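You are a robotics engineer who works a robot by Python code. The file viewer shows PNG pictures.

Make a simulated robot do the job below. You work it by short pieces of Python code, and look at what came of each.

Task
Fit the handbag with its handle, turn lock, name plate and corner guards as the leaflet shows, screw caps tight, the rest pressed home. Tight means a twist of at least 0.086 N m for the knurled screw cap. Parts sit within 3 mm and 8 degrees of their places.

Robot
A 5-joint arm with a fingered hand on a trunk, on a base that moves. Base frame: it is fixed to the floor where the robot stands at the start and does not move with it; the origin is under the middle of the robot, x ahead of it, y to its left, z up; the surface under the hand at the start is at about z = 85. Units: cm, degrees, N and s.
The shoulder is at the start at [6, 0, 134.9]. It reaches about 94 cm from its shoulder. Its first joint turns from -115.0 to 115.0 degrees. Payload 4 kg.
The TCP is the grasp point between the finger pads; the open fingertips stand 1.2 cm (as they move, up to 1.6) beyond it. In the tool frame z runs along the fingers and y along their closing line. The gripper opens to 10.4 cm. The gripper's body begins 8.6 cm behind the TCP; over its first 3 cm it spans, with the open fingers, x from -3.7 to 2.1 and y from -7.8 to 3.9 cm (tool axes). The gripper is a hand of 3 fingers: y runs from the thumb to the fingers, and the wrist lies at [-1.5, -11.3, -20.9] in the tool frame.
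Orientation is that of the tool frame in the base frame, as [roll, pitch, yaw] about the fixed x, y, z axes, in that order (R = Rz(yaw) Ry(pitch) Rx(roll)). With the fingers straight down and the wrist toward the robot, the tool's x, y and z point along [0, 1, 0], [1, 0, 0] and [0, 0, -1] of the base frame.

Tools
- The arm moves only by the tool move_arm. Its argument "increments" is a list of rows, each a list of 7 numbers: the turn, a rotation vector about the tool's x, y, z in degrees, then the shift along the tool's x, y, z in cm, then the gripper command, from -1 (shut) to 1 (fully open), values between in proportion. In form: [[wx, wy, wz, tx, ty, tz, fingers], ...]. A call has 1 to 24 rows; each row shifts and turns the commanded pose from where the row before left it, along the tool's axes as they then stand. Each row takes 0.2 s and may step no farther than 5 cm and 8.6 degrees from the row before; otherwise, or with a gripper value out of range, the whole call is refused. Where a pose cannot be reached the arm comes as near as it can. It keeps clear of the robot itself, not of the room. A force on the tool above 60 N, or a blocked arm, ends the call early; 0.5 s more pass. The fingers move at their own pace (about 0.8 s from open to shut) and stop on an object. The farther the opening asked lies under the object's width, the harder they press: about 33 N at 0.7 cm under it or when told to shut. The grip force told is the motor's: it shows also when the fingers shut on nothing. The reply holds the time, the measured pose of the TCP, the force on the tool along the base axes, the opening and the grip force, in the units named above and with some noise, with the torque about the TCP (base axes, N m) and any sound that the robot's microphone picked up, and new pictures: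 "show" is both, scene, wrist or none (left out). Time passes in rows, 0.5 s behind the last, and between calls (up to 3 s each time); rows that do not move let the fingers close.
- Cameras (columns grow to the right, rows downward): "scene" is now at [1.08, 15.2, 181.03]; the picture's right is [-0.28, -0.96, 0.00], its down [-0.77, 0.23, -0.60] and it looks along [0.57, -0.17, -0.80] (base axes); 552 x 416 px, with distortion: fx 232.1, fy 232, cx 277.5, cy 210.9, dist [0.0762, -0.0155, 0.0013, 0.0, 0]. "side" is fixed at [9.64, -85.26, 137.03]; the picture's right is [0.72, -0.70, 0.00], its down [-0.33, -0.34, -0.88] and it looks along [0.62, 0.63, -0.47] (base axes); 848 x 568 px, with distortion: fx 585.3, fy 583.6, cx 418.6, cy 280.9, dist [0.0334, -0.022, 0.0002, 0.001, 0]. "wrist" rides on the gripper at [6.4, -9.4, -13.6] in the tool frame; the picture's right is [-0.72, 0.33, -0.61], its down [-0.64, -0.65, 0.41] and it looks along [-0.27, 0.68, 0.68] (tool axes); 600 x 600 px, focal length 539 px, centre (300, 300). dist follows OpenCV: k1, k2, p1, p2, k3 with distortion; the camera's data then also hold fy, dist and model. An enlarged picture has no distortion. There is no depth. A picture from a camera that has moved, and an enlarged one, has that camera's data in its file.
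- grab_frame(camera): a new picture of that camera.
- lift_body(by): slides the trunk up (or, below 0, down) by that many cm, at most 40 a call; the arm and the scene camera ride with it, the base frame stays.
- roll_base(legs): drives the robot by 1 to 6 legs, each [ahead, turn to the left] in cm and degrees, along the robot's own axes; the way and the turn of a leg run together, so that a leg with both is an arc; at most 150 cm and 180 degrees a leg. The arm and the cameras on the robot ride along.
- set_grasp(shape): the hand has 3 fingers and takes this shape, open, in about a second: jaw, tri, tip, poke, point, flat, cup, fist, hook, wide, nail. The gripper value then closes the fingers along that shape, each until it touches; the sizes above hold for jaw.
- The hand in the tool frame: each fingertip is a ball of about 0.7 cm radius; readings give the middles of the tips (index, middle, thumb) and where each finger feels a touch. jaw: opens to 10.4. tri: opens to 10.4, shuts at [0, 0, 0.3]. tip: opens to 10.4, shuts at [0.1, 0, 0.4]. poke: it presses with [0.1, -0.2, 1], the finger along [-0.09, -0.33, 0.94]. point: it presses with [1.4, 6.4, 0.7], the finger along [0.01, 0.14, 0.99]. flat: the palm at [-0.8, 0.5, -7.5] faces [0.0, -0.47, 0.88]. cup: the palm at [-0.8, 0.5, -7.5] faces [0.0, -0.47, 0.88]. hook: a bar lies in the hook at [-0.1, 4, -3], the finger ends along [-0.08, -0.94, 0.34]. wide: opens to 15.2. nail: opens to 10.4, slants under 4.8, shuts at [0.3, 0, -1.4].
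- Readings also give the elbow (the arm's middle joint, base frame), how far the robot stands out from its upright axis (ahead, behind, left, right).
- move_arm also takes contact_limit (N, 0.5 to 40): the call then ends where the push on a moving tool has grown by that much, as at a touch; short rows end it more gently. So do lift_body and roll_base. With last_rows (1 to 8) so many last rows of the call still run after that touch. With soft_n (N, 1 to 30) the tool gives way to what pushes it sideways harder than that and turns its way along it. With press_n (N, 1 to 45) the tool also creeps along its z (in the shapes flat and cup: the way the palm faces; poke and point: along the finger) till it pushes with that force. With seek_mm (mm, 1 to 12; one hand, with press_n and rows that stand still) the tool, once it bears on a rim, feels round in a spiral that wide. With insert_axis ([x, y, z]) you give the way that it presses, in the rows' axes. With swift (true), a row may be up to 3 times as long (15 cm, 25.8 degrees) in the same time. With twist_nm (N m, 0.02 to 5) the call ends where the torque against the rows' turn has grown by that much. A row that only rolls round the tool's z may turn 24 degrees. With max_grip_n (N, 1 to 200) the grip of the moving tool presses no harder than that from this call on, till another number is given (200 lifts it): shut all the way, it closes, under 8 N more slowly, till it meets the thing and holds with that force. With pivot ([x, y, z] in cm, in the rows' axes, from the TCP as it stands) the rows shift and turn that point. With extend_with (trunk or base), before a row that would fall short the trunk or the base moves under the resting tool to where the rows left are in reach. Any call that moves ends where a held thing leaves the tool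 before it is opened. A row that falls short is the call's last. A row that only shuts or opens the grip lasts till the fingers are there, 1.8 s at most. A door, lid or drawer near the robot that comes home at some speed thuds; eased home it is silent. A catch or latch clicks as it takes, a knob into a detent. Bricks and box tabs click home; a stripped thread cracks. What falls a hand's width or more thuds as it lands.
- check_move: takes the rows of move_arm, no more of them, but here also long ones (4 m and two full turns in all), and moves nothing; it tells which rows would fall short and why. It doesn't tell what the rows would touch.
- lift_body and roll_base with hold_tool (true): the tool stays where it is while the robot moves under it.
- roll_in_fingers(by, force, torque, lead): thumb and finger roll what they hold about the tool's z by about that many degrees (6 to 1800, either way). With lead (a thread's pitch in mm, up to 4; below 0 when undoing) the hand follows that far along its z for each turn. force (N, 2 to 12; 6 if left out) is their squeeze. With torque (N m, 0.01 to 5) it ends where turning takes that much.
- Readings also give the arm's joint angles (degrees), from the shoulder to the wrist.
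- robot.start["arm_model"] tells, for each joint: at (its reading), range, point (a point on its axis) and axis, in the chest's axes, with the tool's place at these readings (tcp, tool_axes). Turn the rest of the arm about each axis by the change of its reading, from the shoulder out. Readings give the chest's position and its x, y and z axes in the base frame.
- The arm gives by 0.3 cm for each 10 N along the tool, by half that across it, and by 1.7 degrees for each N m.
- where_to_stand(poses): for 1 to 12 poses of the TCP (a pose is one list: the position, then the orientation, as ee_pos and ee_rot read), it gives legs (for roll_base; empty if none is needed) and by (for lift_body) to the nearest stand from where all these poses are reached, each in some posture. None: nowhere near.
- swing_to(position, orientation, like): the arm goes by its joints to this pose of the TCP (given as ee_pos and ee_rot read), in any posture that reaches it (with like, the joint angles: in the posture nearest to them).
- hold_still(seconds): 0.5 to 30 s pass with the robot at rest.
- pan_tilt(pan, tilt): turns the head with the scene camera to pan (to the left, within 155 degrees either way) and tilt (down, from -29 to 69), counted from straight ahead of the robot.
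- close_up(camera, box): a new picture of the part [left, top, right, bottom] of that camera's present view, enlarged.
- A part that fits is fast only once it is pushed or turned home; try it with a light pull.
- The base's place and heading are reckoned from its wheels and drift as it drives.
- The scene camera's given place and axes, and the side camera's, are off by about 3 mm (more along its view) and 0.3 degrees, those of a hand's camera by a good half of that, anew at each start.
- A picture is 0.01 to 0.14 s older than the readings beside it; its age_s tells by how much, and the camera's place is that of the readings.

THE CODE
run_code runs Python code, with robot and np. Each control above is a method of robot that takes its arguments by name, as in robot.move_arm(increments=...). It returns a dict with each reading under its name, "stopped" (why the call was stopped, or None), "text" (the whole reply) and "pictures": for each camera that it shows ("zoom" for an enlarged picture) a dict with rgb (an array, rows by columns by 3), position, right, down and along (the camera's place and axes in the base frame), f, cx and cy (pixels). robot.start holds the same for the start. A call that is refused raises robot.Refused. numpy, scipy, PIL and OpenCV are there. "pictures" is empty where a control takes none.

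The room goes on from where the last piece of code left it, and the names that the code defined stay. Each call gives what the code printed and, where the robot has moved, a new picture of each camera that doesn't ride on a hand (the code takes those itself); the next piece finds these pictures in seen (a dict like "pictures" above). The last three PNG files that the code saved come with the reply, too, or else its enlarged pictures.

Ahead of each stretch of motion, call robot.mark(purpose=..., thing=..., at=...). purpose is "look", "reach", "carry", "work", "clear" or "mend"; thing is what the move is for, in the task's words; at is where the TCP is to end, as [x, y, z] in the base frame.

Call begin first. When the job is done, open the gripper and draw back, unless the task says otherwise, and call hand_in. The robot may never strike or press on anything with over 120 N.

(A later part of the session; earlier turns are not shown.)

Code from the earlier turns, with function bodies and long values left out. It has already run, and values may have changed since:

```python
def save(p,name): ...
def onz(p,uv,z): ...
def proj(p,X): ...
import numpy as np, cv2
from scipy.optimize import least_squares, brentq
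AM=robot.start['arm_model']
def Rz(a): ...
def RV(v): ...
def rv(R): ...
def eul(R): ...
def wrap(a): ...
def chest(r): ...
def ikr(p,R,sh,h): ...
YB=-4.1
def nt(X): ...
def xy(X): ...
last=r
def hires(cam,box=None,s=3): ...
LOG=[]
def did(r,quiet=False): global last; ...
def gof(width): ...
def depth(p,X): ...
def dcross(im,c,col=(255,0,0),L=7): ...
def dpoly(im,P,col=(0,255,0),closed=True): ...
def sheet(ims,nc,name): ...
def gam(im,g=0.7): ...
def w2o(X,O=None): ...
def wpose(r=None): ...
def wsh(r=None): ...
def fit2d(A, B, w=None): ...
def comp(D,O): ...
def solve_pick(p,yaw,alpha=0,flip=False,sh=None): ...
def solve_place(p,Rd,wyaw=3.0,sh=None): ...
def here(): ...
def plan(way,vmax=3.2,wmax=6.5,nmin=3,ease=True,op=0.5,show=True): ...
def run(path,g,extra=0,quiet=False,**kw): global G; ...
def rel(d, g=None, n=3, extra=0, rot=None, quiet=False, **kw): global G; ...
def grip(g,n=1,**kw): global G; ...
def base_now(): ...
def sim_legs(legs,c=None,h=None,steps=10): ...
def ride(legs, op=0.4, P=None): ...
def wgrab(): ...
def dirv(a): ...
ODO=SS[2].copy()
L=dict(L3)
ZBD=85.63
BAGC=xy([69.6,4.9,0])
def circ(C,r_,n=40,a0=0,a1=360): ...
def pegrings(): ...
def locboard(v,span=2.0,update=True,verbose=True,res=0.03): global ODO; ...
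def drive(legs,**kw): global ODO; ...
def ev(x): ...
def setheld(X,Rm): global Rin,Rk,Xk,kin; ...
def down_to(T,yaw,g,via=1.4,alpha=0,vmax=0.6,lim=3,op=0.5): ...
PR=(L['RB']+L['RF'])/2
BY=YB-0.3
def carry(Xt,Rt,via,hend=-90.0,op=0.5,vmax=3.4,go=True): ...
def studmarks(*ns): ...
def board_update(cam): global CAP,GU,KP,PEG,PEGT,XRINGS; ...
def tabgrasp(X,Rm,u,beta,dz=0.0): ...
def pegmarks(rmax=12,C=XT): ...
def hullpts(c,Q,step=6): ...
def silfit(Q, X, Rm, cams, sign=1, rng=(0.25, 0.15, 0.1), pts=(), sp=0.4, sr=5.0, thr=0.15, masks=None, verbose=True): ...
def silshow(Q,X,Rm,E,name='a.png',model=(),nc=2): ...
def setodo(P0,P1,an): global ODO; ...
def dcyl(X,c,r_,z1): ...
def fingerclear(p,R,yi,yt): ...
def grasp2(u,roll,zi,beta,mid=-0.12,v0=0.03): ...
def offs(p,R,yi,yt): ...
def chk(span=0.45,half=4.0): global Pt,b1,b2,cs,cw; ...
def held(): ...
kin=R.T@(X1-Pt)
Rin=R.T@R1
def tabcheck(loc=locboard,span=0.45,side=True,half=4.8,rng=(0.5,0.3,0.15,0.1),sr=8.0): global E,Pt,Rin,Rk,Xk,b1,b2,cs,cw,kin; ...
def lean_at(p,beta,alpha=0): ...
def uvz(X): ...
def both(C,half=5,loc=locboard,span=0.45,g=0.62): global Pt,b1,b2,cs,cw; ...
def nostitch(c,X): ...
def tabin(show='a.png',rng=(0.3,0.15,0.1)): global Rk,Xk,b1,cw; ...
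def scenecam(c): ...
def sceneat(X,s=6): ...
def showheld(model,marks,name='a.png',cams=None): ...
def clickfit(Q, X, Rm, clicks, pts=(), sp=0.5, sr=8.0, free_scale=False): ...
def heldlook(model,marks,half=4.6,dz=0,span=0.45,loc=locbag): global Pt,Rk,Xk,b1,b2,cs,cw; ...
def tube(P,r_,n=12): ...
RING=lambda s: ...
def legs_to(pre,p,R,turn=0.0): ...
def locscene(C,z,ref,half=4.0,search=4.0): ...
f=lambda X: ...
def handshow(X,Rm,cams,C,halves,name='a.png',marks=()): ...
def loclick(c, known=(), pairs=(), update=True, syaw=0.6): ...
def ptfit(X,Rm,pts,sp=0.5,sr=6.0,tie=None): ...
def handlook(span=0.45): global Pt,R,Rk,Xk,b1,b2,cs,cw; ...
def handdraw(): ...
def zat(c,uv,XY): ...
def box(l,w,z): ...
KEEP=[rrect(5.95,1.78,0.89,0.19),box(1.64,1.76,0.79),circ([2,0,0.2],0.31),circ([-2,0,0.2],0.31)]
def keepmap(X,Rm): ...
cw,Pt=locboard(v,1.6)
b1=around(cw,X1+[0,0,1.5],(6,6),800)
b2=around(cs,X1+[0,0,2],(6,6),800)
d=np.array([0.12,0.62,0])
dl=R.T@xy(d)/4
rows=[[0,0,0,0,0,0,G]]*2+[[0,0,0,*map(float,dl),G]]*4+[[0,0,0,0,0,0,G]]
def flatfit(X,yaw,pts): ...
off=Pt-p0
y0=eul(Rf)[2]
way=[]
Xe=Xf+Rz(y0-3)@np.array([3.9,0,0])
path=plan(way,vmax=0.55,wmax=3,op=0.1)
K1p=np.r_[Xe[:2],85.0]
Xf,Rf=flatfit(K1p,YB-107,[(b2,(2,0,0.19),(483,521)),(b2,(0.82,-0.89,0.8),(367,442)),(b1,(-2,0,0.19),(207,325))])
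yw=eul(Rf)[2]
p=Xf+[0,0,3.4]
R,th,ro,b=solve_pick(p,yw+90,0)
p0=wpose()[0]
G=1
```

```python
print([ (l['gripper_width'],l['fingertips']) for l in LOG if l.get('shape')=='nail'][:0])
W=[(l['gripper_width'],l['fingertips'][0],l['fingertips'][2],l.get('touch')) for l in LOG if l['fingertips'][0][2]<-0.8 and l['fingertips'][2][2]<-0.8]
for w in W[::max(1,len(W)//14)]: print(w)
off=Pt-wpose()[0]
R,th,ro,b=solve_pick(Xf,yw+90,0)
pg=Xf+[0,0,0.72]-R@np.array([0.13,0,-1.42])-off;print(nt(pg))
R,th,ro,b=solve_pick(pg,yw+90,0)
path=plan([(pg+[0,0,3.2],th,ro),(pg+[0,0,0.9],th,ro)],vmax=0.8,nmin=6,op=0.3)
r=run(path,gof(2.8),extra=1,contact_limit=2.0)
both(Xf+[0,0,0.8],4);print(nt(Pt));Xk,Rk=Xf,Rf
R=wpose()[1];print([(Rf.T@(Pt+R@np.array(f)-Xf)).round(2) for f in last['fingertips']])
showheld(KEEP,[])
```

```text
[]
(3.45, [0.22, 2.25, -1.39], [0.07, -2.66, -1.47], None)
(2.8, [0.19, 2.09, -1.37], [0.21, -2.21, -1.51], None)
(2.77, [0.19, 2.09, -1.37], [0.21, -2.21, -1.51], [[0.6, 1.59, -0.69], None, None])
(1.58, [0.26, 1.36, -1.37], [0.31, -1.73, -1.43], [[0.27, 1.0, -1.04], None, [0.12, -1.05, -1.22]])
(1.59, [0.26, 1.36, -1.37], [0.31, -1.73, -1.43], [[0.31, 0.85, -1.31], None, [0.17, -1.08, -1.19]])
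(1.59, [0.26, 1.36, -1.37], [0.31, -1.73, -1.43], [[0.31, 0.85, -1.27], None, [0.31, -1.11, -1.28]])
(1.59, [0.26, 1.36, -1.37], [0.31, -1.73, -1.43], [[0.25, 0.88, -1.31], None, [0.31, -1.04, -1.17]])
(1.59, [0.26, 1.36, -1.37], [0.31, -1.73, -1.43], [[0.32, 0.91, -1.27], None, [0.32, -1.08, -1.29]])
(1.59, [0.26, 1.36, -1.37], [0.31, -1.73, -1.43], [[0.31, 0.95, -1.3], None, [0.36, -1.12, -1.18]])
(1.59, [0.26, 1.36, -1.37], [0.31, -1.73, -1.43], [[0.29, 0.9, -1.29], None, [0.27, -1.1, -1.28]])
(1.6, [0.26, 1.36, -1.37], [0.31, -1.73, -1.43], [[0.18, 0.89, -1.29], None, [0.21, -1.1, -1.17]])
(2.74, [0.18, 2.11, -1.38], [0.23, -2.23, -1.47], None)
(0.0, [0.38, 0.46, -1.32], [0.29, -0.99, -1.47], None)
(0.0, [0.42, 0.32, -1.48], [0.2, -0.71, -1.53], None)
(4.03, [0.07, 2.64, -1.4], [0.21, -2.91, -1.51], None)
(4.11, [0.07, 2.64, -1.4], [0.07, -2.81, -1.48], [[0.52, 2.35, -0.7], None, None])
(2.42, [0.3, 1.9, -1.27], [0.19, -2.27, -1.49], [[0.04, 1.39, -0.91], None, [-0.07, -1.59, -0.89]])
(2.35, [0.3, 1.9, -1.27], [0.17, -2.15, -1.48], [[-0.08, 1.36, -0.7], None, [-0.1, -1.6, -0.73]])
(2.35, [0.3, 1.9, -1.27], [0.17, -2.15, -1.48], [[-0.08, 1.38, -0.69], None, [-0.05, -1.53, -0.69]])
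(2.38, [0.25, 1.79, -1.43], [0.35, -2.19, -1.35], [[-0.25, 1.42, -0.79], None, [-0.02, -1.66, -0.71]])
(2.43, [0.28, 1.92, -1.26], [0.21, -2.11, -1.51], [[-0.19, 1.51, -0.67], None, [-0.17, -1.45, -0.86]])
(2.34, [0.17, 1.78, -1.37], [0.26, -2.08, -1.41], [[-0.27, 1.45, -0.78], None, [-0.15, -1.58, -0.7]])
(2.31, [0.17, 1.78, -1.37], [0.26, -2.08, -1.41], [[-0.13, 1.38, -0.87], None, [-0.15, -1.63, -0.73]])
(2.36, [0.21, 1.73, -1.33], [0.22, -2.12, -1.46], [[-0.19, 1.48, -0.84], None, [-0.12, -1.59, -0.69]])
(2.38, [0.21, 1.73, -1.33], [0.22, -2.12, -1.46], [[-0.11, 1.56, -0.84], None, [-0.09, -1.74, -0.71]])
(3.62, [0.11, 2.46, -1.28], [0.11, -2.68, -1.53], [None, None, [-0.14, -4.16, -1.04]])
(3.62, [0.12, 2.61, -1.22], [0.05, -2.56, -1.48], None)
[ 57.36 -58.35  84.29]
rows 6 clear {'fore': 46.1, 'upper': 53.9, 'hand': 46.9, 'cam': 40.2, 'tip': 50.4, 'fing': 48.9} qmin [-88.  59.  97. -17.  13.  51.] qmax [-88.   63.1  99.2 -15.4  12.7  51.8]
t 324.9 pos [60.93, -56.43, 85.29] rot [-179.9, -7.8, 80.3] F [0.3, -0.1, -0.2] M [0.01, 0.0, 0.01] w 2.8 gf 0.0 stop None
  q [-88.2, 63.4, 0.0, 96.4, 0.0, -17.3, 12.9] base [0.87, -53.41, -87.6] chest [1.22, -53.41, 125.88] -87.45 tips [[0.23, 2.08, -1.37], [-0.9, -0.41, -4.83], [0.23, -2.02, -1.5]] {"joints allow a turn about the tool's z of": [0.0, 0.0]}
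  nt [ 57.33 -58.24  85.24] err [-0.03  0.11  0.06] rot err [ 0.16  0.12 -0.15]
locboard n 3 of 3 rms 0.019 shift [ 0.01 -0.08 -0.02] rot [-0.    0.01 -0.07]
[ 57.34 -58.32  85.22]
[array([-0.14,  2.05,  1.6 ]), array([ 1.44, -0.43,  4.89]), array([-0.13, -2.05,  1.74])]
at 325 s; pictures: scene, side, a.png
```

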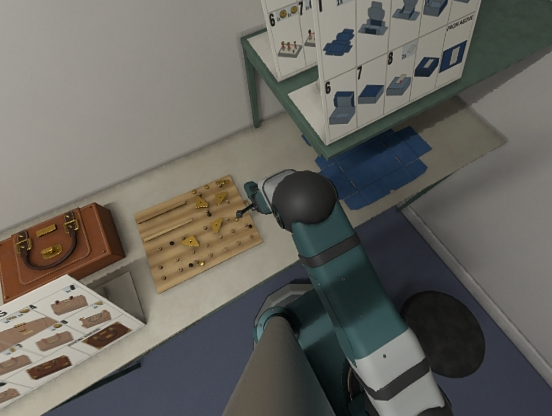

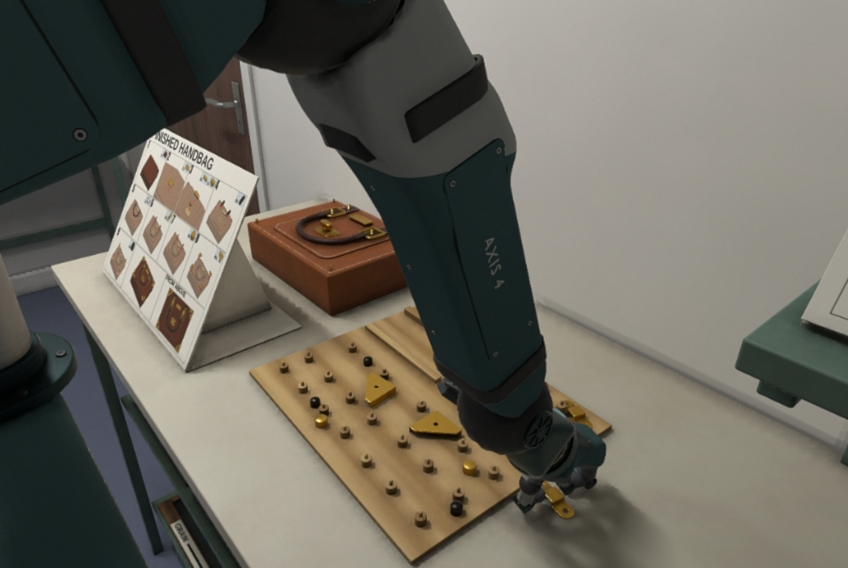

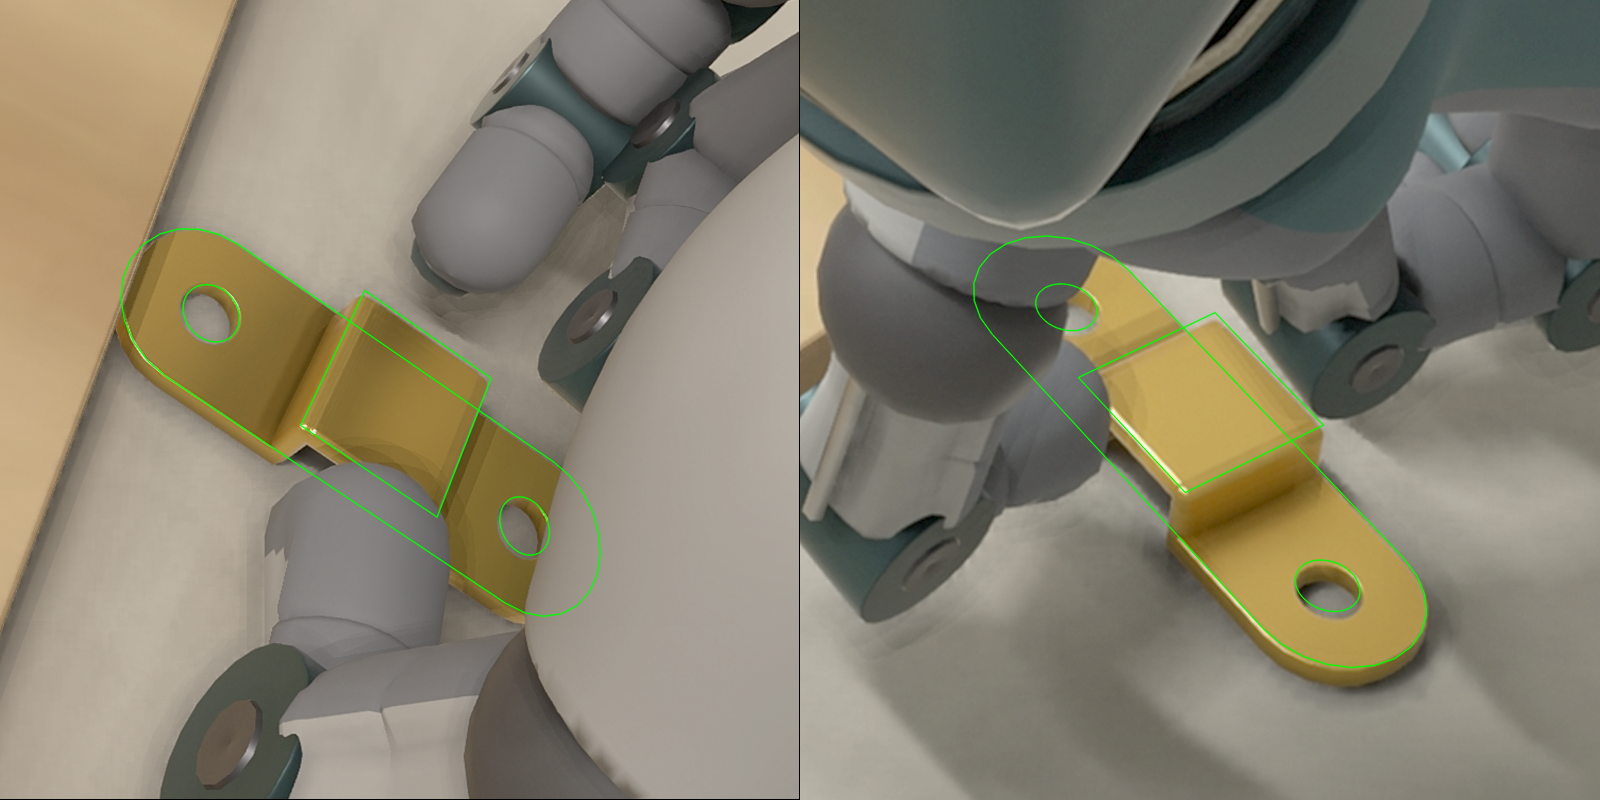

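```python
d=nt(Rf@np.array([0.13,0,0]))
r=rel([d[0],d[1],-0.55],n=2,quiet=True)
r=rel([0,0,-0.7],n=4,contact_limit=1.5)
r=grip(-1,2,max_grip_n=5,press_n=3);held()
both(Xf+[0,0,0.8],4);print(nt(Pt));Xk,Rk=Xf,Rf
R=wpose()[1];print([(Rf.T@(Pt+R@np.array(f)-Xf)).round(2) for f in last['fingertips']],[(Rf.T@(Pt+R@np.array(f)-Xf)).round(2) for f in last.get('touch',[]) if f])
showheld(KEEP,[])
```

```text
nt [ 57.41 -58.37  84.68] stop None
t 327.1 pos [61.13, -56.55, 84.23] rot [-179.9, -7.8, 80.3] F [0.0, -0.9, 0.8] M [0.03, 0.05, 0.01] w 2.8 gf 0.1 stop stopped in row 4: the force on the tool changed by as much as was asked; the commanded pose now lies on the row's line, as far along as the tool got
  q [-88.1, 64.9, 0.0, 95.4, 0.0, -17.7, 12.8] base [0.87, -53.41, -87.6] chest [1.21, -53.41, 125.88] -87.45 tips [[0.23, 2.08, -1.37], [-0.89, -0.32, -4.71], [0.23, -2.02, -1.5]] {'touch': [None, None, [-0.29, -2.43, -0.77]], "joints allow a turn about the tool's z of": [0.0, 0.0], 'stopped in row 4': "the force on the tool changed by as much as was asked; the commanded pose now lies on the row's line, as far along as the tool got"}
  nt [ 57.42 -58.36  84.21] stop stopped in row 4: the force on the tool changed by as much as was aske
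t 328.4 pos [61.1, -56.56, 84.08] rot [-180.0, -7.8, 80.3] F [0.9, 1.3, 2.9] M [-0.02, -0.02, 0.0] w 1.52 gf 4.9 stop None
  q [-88.0, 65.0, 0.0, 95.3, 0.0, -17.9, 12.8] base [0.87, -53.41, -87.6] chest [1.19, -53.4, 125.88] -87.44 tips [[0.32, 1.31, -1.42], [-0.84, -0.43, -5.01], [0.32, -1.58, -1.62]] {'mean force': [0.18, -0.22, 2.93], 'touch': [[0.38, 1.0, -1.28], None, [0.17, -1.06, -1.49]], "joints allow a turn about the tool's z of": [0.0, 0.0]}
touch [[0.38, 1.0, -1.28], None, [0.17, -1.06, -1.49]] tips [[0.32, 1.31, -1.42], [-0.84, -0.43, -5.01], [0.32, -1.58, -1.62]] w 1.52
locboard n 3 of 3 rms 0.019 shift [-0.01 -0.04  0.01] rot [ 0.   -0.   -0.07]
[ 57.42 -58.44  84.14]
[array([-0.12,  1.39,  0.59]), array([ 1.51, -0.35,  3.99]), array([-0.1 , -1.5 ,  0.79])] [array([-0.2 ,  1.08,  0.46]), array([ 0.03, -0.98,  0.64])]
at 328 s; pictures: scene, side, a.png
```

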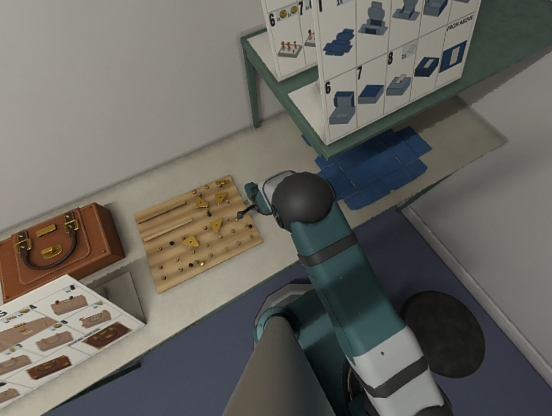

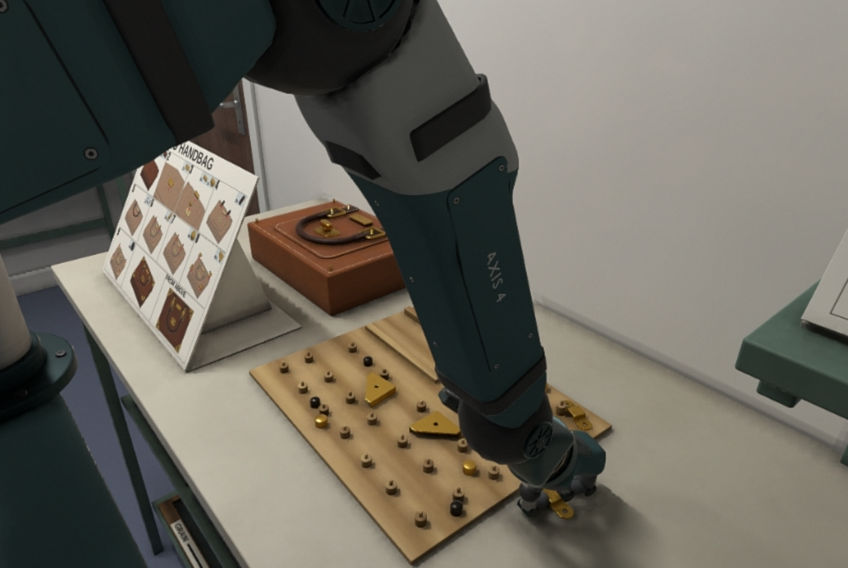

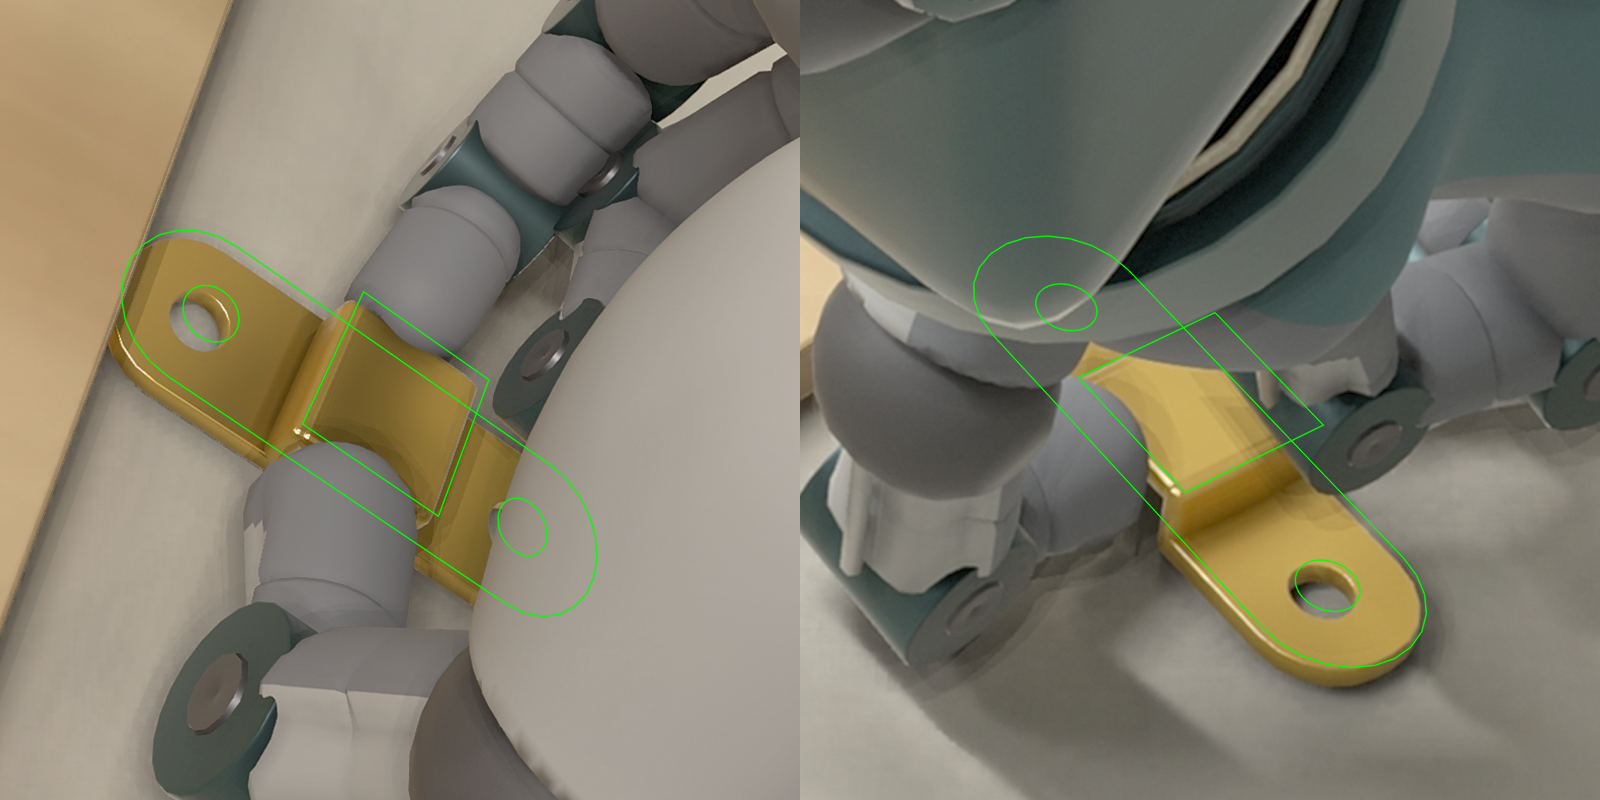

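```python
Xf,Rf=flatfit(Xf,yw,[(b2,(2,0,0.19),(520,592)),(b1,(-2,0,0.19),(200,321))]);setheld(Xf,Rf);print(kin,rv(Rin))
robot.mark(purpose='carry',thing='first keeper',at=[round(float(x),1) for x in w2o(np.r_[PR[:2],93.6])])
r=rel([0,-0.15,1.3],n=4,extra=1);held()
heldlook(KEEP,[],4,0.5,loc=locboard)
```

```text
flatfit [-0.02 -0.04  0.03  0.02] [ 57.23 -58.38  85.  ] -100.8
[ 0.13 -0.2  -0.85] [  1.31 172.21   0.01]
t 329.7 pos [60.98, -56.73, 85.51] rot [-179.9, -7.7, 80.2] F [-0.3, -0.5, 0.2] M [0.01, 0.0, -0.03] w 1.31 gf 4.9 stop None
  q [-87.9, 63.0, 0.0, 96.7, 0.0, -17.2, 12.8] base [0.87, -53.41, -87.6] chest [1.23, -53.41, 125.88] -87.45 tips [[0.31, 1.48, -1.29], [-0.9, -0.41, -5.68], [0.3, -1.56, -1.47]] {'touch': [[0.36, 0.85, -1.39], None, [0.33, -0.94, -1.53]], "joints allow a turn about the tool's z of": [0.0, 0.0]}
  nt [ 57.34 -58.55  85.48] stop None
touch [[0.36, 0.85, -1.39], None, [0.33, -0.94, -1.53]] tips [[0.31, 1.48, -1.29], [-0.9, -0.41, -5.68], [0.3, -1.56, -1.47]] w 1.31
locboard n 3 of 3 rms 0.017 shift [-0.04  0.   -0.03] rot [-0.01  0.01 -0.05]
part at [ 57.11 -58.49  86.31] [  -0.1    -0.05 -100.99]
at 330 s; pictures: scene, side, a.png
```

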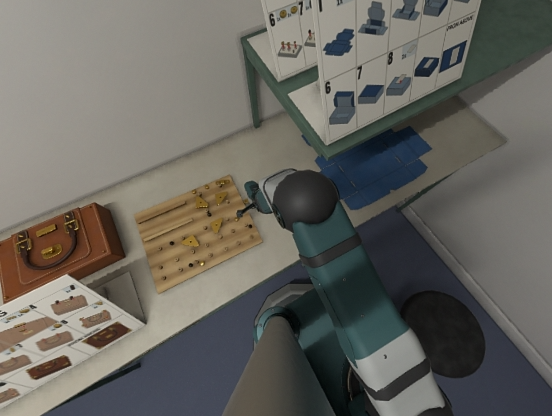

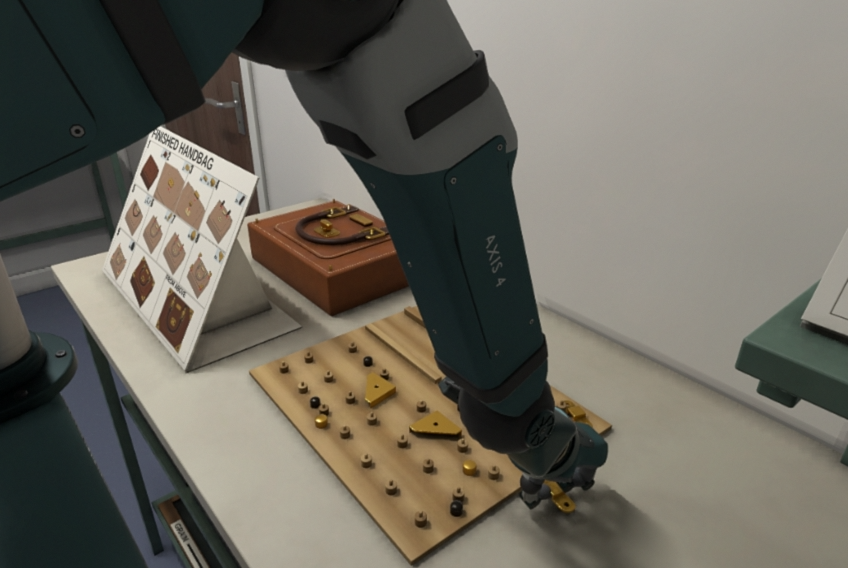

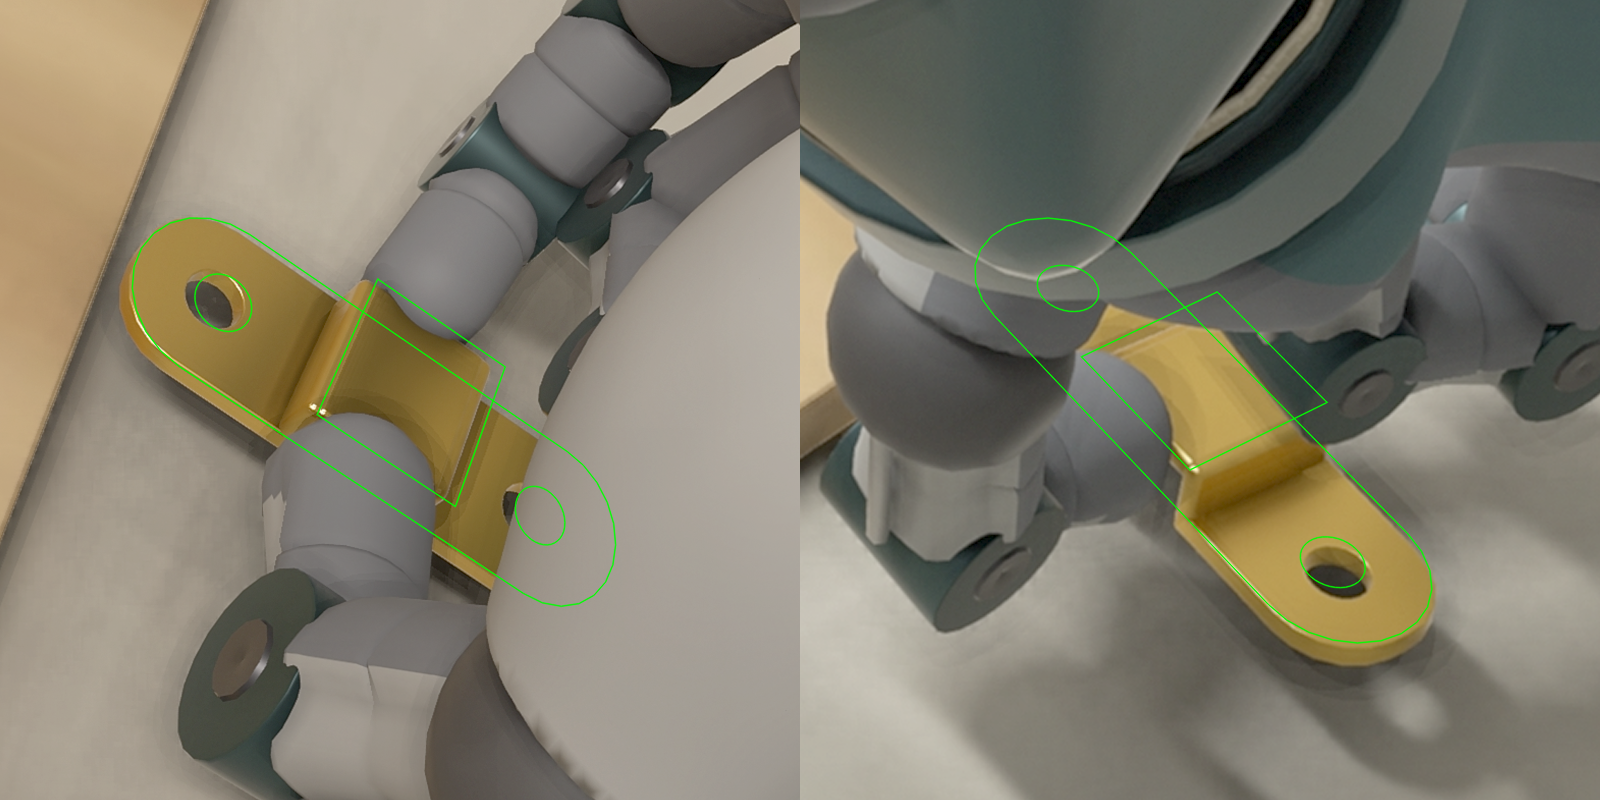

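```python
prev=None
for i,l in enumerate(LOG):
    b=l['robot x, y, heading']
    if prev is None or np.abs(np.array(b)-prev).max()>1.5:
        print(i,l['time_s'],b,l['chest position'][2],l['ee_pos'],l['joint angles'],l['head pan, tilt'])
    prev=np.array(b)
print(AM['range'])
sh,h=wsh();p,th,ro=here();print(th,ro)
pc=sh+dirv(h+97)*58;pc[2]=118
path=plan([(p+[0,0,4],th,ro),(pc,th,ro)],vmax=3.6,op=0.2)
legs=[[-47.5,4.0],[-47.6,-4.5],[-56.5,-90]]
ride(legs,0.2,path[-1]);print([(c.round(1),round(h_,1)) for c,h_ in sim_legs(legs,steps=2)])
```

```text
0 1.9 [0.16, 0.53, -0.2] 134.95 [40.15, -19.73, 102.14] [32.5, 59.9, 0.0, 145.5, 0.0, -91.0, 2.5] [60.0, 68.8]
2 21.7 [-2.16, -14.07, -94.1] 134.92 [52.6, -26.42, 110.97] [-85.4, 49.7, 0.0, 79.4, 0.0, 51.0, 22.4] [60.0, 68.8]
14 42.4 [-0.43, 8.82, -92.6] 125.93 [68.18, 1.41, 99.34] [-90.2, 54.5, 0.0, 80.3, 0.0, 8.0, -0.7] [60.0, 68.8]
26 65.5 [-1.46, -12.72, -92.4] 125.94 [68.38, 1.6, 100.16] [-106.5, 58.6, 0.0, 72.4, 0.0, 9.7, 24.2] [60.0, 68.8]
35 79.7 [-2.91, -43.34, -91.9] 126.05 [66.36, -28.09, 102.1] [-106.7, 55.5, 0.0, 74.7, 0.0, 10.4, 24.4] [60.0, 68.8]
59 138.8 [0.02, 24.22, -91.3] 125.88 [74.94, 1.32, 98.06] [-78.1, 70.4, 0.0, 50.5, 0.0, 20.4, -14.1] [60.0, 68.8]
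68 155.0 [-1.07, -12.54, -90.9] 125.77 [69.81, -36.87, 100.73] [-76.1, 60.2, 0.0, 65.9, 0.0, 16.8, -0.2] [60.0, 68.8]
74 167.6 [-0.33, 16.26, -91.7] 125.99 [76.13, 10.14, 98.87] [-89.9, 68.3, 0.0, 53.0, 0.0, 21.7, 0.4] [60.0, 68.8]
79 176.8 [-0.65, -18.67, -91.2] 125.92 [70.51, -24.36, 100.55] [-89.9, 56.8, 0.0, 73.1, 0.0, 12.9, -0.1] [60.0, 68.8]
85 189.2 [-0.91, 3.36, -90.5] 125.94 [75.48, -3.06, 98.38] [-89.3, 68.0, 0.0, 54.3, 0.0, 20.8, -0.3] [60.0, 68.8]
87 194.2 [-0.64, -46.23, -74.9] 126.09 [74.22, -31.45, 98.41] [-89.2, 68.0, 0.0, 54.2, 0.0, 20.9, -0.4] [60.0, 68.8]
108 246.9 [29.33, 75.68, -178.5] 126.0 [31.78, 17.75, 117.96] [-94.5, 20.0, 0.0, 107.0, 0.0, 14.5, 16.2] [60.0, 68.8]
109 250.8 [55.59, 72.74, -158.3] 125.88 [77.76, 19.08, 117.94] [-94.5, 20.0, 0.0, 107.0, 0.0, 14.5, 16.1] [60.0, 68.8]
116 272.6 [-1.18, -18.34, -88.5] 125.96 [56.25, -15.58, 117.73] [-95.5, 20.5, 0.0, 105.5, 0.0, 16.7, 0.1] [60.0, 68.8]
122 286.8 [-1.93, 5.89, -89.0] 125.96 [67.05, 4.85, 99.7] [-91.7, 54.4, 0.0, 78.5, 0.0, 13.0, 0.4] [60.0, 68.8]
126 296.4 [0.87, -53.43, -87.7] 125.96 [69.69, -52.07, 100.1] [-92.5, 54.5, 0.0, 77.2, 0.0, 14.9, -2.3] [60.0, 68.8]
[[-112.0, 112.0], [-18.0, 155.0], [0.0, 0.0], [2.0, 147.0], [0.0, 0.0], [-115.0, 115.0], [-172.0, 172.0]]
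37.53819193131658 12.788468220721356
rows 11 clear {'fore': 46.4, 'upper': 54.8, 'hand': 42.9, 'cam': 39.2, 'tip': 41.6, 'fing': 42.0} qmin [-95.  20.  98. -16.  13.  47.] qmax [-87.9  60.5 107.7  16.7  12.8  51.1]
legs [[-47.5, 4.0], [-47.6, -4.5], [-56.5, -90.0]] end base [29.82 77.89] -180.1 tcp [ 30.84  20.33 118.  ] clear {'fore': 23.9, 'upper': 47.4, 'hand': 11.6, 'cam': 19.6, 'tip': 5.0, 'fing': 8.6}
[(array([ -2.3, -53.1]), np.float64(-89.6)), (array([ -2.9, -29.3]), np.float64(-87.6)), (array([-4.4, -5.6]), np.float64(-85.6)), (array([-5.8, 18.2]), np.float64(-87.8)), (array([-6.2, 41.9]), np.float64(-90.1)), (array([ 4.6, 68. ]), np.float64(-135.1)), (array([30.7, 78.8]), np.float64(-180.1))]
at 330 s; pictures: none, as the robot has not moved
```

```python
r=run(path,-1,quiet=True);held()
if not r['stopped'] and last.get('touch') and last['touch'][0] and last['touch'][2]:
    r=drive([[-47.5,4.0],[-47.0,-4.5],[-56.0,-90]]);held()
    v=sceneat(BAGC+[0,0,93.3]);print(type(v))
    c=scenecam(v)
    im=gam(c['rgb'],0.7)
    for n_ in ('LB','LF','RB','RF','cBL','cBR','cFR'): dcross(im,proj(c,L[n_]),(0,255,0),5)
    save(im,'a.png');print(im.shape)
```

```text
nt [ 55.34 -51.3  117.9 ] err [ 0.12  0.24 -0.1 ] rot err [ 0.06 -0.01  0.15]
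touch [[0.27, 0.88, -1.41], None, [0.33, -0.91, -1.48]] tips [[0.3, 1.27, -1.33], [-0.84, -0.23, -5.69], [0.3, -1.56, -1.47]] w 1.26
t 341.9 pos [32.93, 19.45, 118.06] rot [-179.9, -7.8, -3.0] F [-0.7, -0.1, 0.7] M [-0.06, 0.04, -0.03] w 1.32 gf 5.1 stop None
  q [-95.0, 20.6, 0.0, 105.5, 0.0, 16.4, 12.9] base [29.05, 77.15, -177.7] chest [29.41, 77.25, 125.96] -177.76 tips [[0.32, 1.32, -1.4], [-0.84, -0.23, -5.69], [0.21, -1.46, -1.46]] {'touch': [[0.3, 0.94, -1.39], None, [0.29, -0.95, -1.48]], 'cut short': 'leg 3'}
  base [31.43 79.72] -181.1299051296598 tcp [ 31.58  21.89 118.03]
touch [[0.3, 0.94, -1.39], None, [0.29, -0.95, -1.48]] tips [[0.32, 1.32, -1.4], [-0.84, -0.23, -5.69], [0.21, -1.46, -1.46]] w 1.32
<class 'dict'>
(483, 552, 3)
at 342 s; pictures: scene, side, a.png
```

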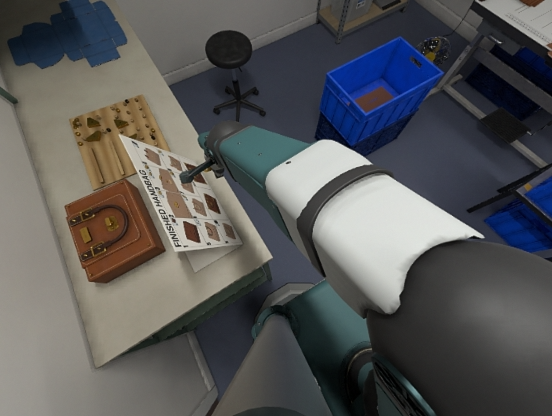

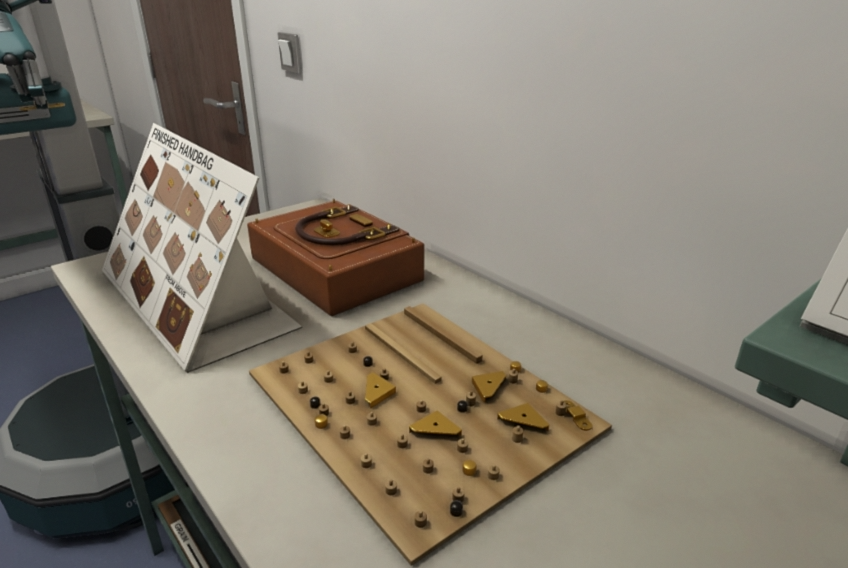

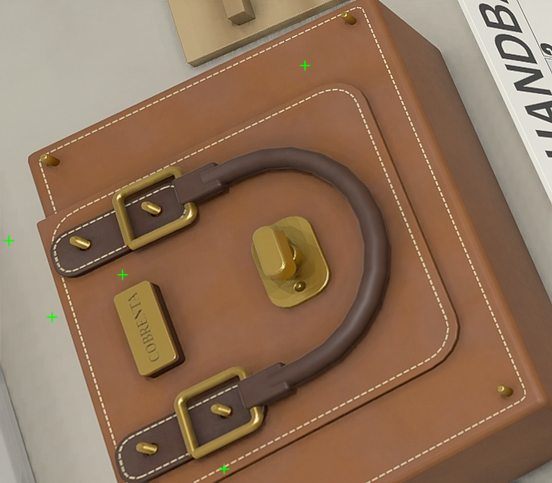

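```python
def scenefix(c,known,update=True):
    A=np.array([onz(c,uv,X[2]) for X,uv in known]);B=np.array([X for X,uv in known])
    D,e=fit2d(A,B);print('res',e.round(2).tolist(),'an',D[2].round(2))
    global ODO
    if update: ODO=comp(D,ODO)
    print(base_now())
known=[(L['cBR'],(46,158)),(L['cFR'],(346,16)),(L['RB'],(74,240)),(L['RF'],(146,205)),(L['LB'],(140,446)),(L['LF'],(216,407))]
scenefix(c,known)
c=scenecam(v);print('cFL',nt(onz(c,(502,389),93.88)))
v2=sceneat(xy([57,-42,86]));c2=scenecam(v2);im=gam(c2['rgb'],0.7)
for X,r_ in pegrings(): dpoly(im,proj(c2,circ(X,r_)))
v3=hires('scene',[0,250,300,416],3);c3=scenecam(v3);im3=gam(c3['rgb'],0.7)
for q in ([[91,40,0],[91,120,0]],[[88,40,0],[88,120,0]],[[27.7,42,85],[91,42,85]]): dpoly(im3,proj(c3,xy(np.array(q,float))),closed=False)
sheet([im,im3],2,'a.png')
```

```text
res [[-0.05, 0.1], [0.01, -0.01], [0.04, 0.1], [0.0, 0.05], [0.03, -0.12], [-0.04, -0.1]] an 7.04
(array([24.  , 77.34]), np.float64(-174.0865906562986))
cFL [60.91 18.23 93.88]
at 342 s; pictures: a.png
```

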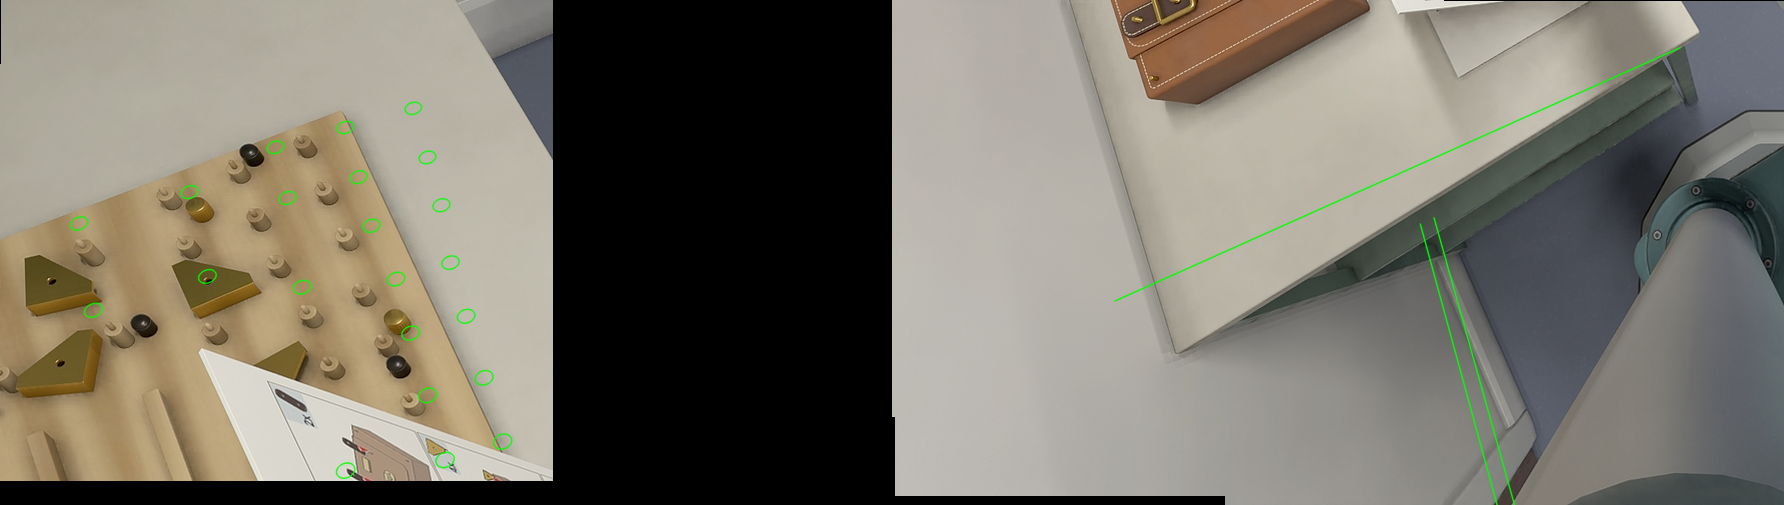

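```python
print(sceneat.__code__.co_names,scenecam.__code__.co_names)
# restore
cc,hh=chest(last);an=(-181.1299+YB)-hh;an=wrap(an);ODO=np.r_[(xy([31.43,79.72,0])-Rz(an)@np.r_[cc[:2],0])[:2],an];print(ODO,base_now())
c=sceneat(BAGC+[0,0,93.3]);c2=sceneat(xy([57,-42,86]))
im=gam(c['rgb'],0.7)
for n_ in ('LB','LF','RB','RF','cBL','cBR','cFR'): dcross(im,proj(c,L[n_]),(0,255,0),5)
im2=gam(c2['rgb'],0.7)
for X,r_ in pegrings(): dpoly(im2,proj(c2,circ(X,r_)))
sheet([im,im2],2,'a.png')
```

```text
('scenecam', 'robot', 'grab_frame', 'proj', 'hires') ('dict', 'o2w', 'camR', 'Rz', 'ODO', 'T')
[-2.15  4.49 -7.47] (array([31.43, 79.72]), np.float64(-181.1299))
at 342 s; pictures: a.png
```

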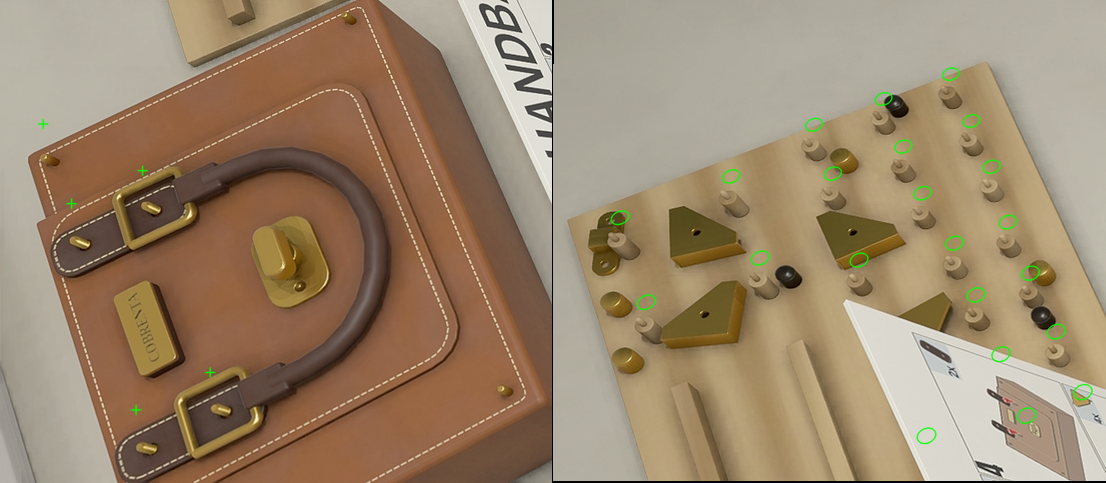

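```python
def scenefix(obs):
    global ODO
    A=np.array([onz(c,uv,X[2]) for c,X,uv in obs]);B=np.array([X for c,X,uv in obs])
    D,e=fit2d(A,B);print('res',np.abs(e).max(1).round(2).tolist(),'an',D[2].round(2));ODO=comp(D,ODO);print(base_now())
RR=[X for X,r_ in pegrings()];UV=proj(c2,np.array(RR))
obs=[(c,X,uv) for X,uv in known]+[(c2,RR[np.argmin(np.linalg.norm(UV-[g[0]-553,g[1]],axis=1))],(a[0]-553,a[1])) for g,a in (((950,74),(948,93)),((731,177),(730,197)),((1008,222),(1006,241)),((646,302),(645,323)))]
scenefix(obs)
c=sceneat(BAGC+[0,0,93.3]);print('cFL',nt(onz(c,(502,389),93.88)))
v3=hires('scene',[0,250,300,416],3);c3=scenecam(v3);im3=gam(c3['rgb'],0.7)
for q in ([[91,40,0],[91,120,0]],[[88,40,0],[88,120,0]],[[27.7,42,85],[91,42,85]]): dpoly(im3,proj(c3,xy(np.array(q,float))),closed=False)
for t_ in range(50,110,10): dcross(im3,proj(c3,xy([88,t_,0])),(255,0,0),5)
dpoly(im3,proj(c3,circ(xy([58,74,0]),28.6)),(0,255,255))
save(im3,'a.png')
```

```text
res [0.18, 0.09, 0.18, 0.14, 0.08, 0.01, 0.06, 0.15, 0.22, 0.22] an -0.47
(array([31.72, 77.98]), np.float64(-181.59518119227693))
cFL [61.29 20.09 93.88]
at 342 s; pictures: a.png
```

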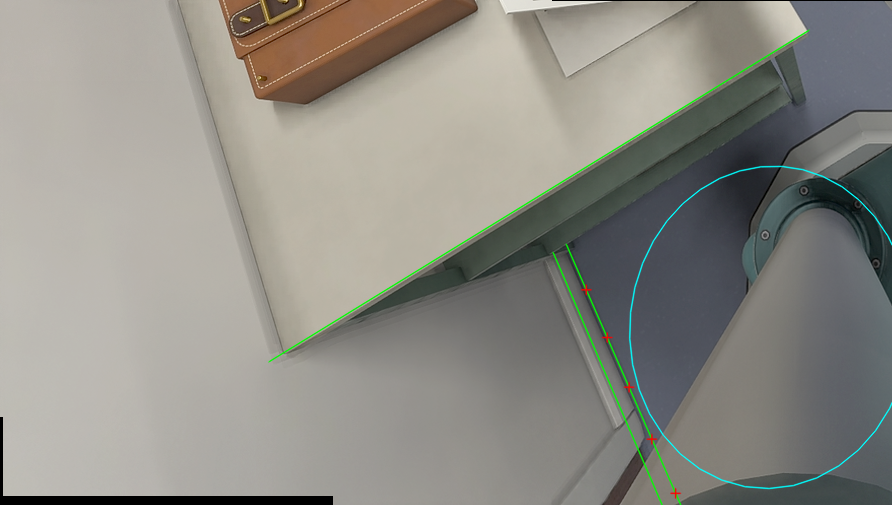

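```python
c0,h0=base_now()
s=least_squares(lambda x:sim_legs([[x[0],x[1]]])[-1][0]-[57.0,73.5],[-26,-15]);d,a=s.x
legs=[[d,a],[0,-158-(h0+a)]];q,Rq,shq,hq=ride(legs,0.2)
Rt=Rz(BY-180)@Rz(0);Xt=np.r_[PR[:2],94.3]
Rd=Rt@Rin.T;pd=Xt-Rd@kin;R2,th2,ro2,e=solve_place(pd,Rd,5,sh=shq);print(th2,ro2,nt(e),ikr(pd,R2,shq,hq))
r=drive(legs);held()
c=sceneat(BAGC+[0,0,93.3]);im=gam(c['rgb'],0.7)
for n_ in ('LB','LF','RB','RF','cBL','cBR','cFR'): dcross(im,proj(c,L[n_]),(0,255,0),5)
g=wgrab();sheet([im,gam(g['rgb'])],2,'a.png')
```

```text
legs [[-25.8, -16.9], [0.0, 40.5]] end base [57.  73.5] -158.0 tcp [ 79.85  20.37 118.03] clear {'fore': 22.9, 'upper': 35.3, 'hand': 11.7, 'cam': 18.9, 'tip': 5.1, 'fing': 8.6}
37.09715997500722 21.920951015459817 [ 1.75 -5.27  0.16] {'q': array([-84.44,  75.72,  47.97,  19.26,  21.92]), 'off': np.float64(0.0004473490015252986), 'D': np.float64(66.44324890645987), 'elbow': array([ 63.63,  34.34, 130.57]), 'wrist': array([ 70.36,   3.57, 113.85]), 'az': np.float64(-77.66126236087082), 'th': np.float64(37.09715997500722)}
t 345.9 pos [80.85, 23.13, 118.05] rot [-179.7, -7.8, 20.7] F [-0.2, -0.1, -1.0] M [0.02, 0.01, 0.03] w 1.32 gf 4.9 stop None
  q [-95.0, 20.6, 0.0, 105.4, 0.0, 16.5, 12.9] base [54.63, 74.46, -154.0] chest [54.45, 74.41, 126.03] -154.05 tips [[0.32, 1.32, -1.4], [-0.84, -0.23, -5.69], [0.21, -1.46, -1.46]] {'touch': [[0.25, 0.87, -1.39], None, [0.36, -0.86, -1.51]]}
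  base [57.13 73.36] -157.5482691505224 tcp [ 80.39  20.51 118.08]
touch [[0.25, 0.87, -1.39], None, [0.36, -0.86, -1.51]] tips [[0.32, 1.32, -1.4], [-0.84, -0.23, -5.69], [0.21, -1.46, -1.46]] w 1.32
at 346 s; pictures: scene, side, a.png
```

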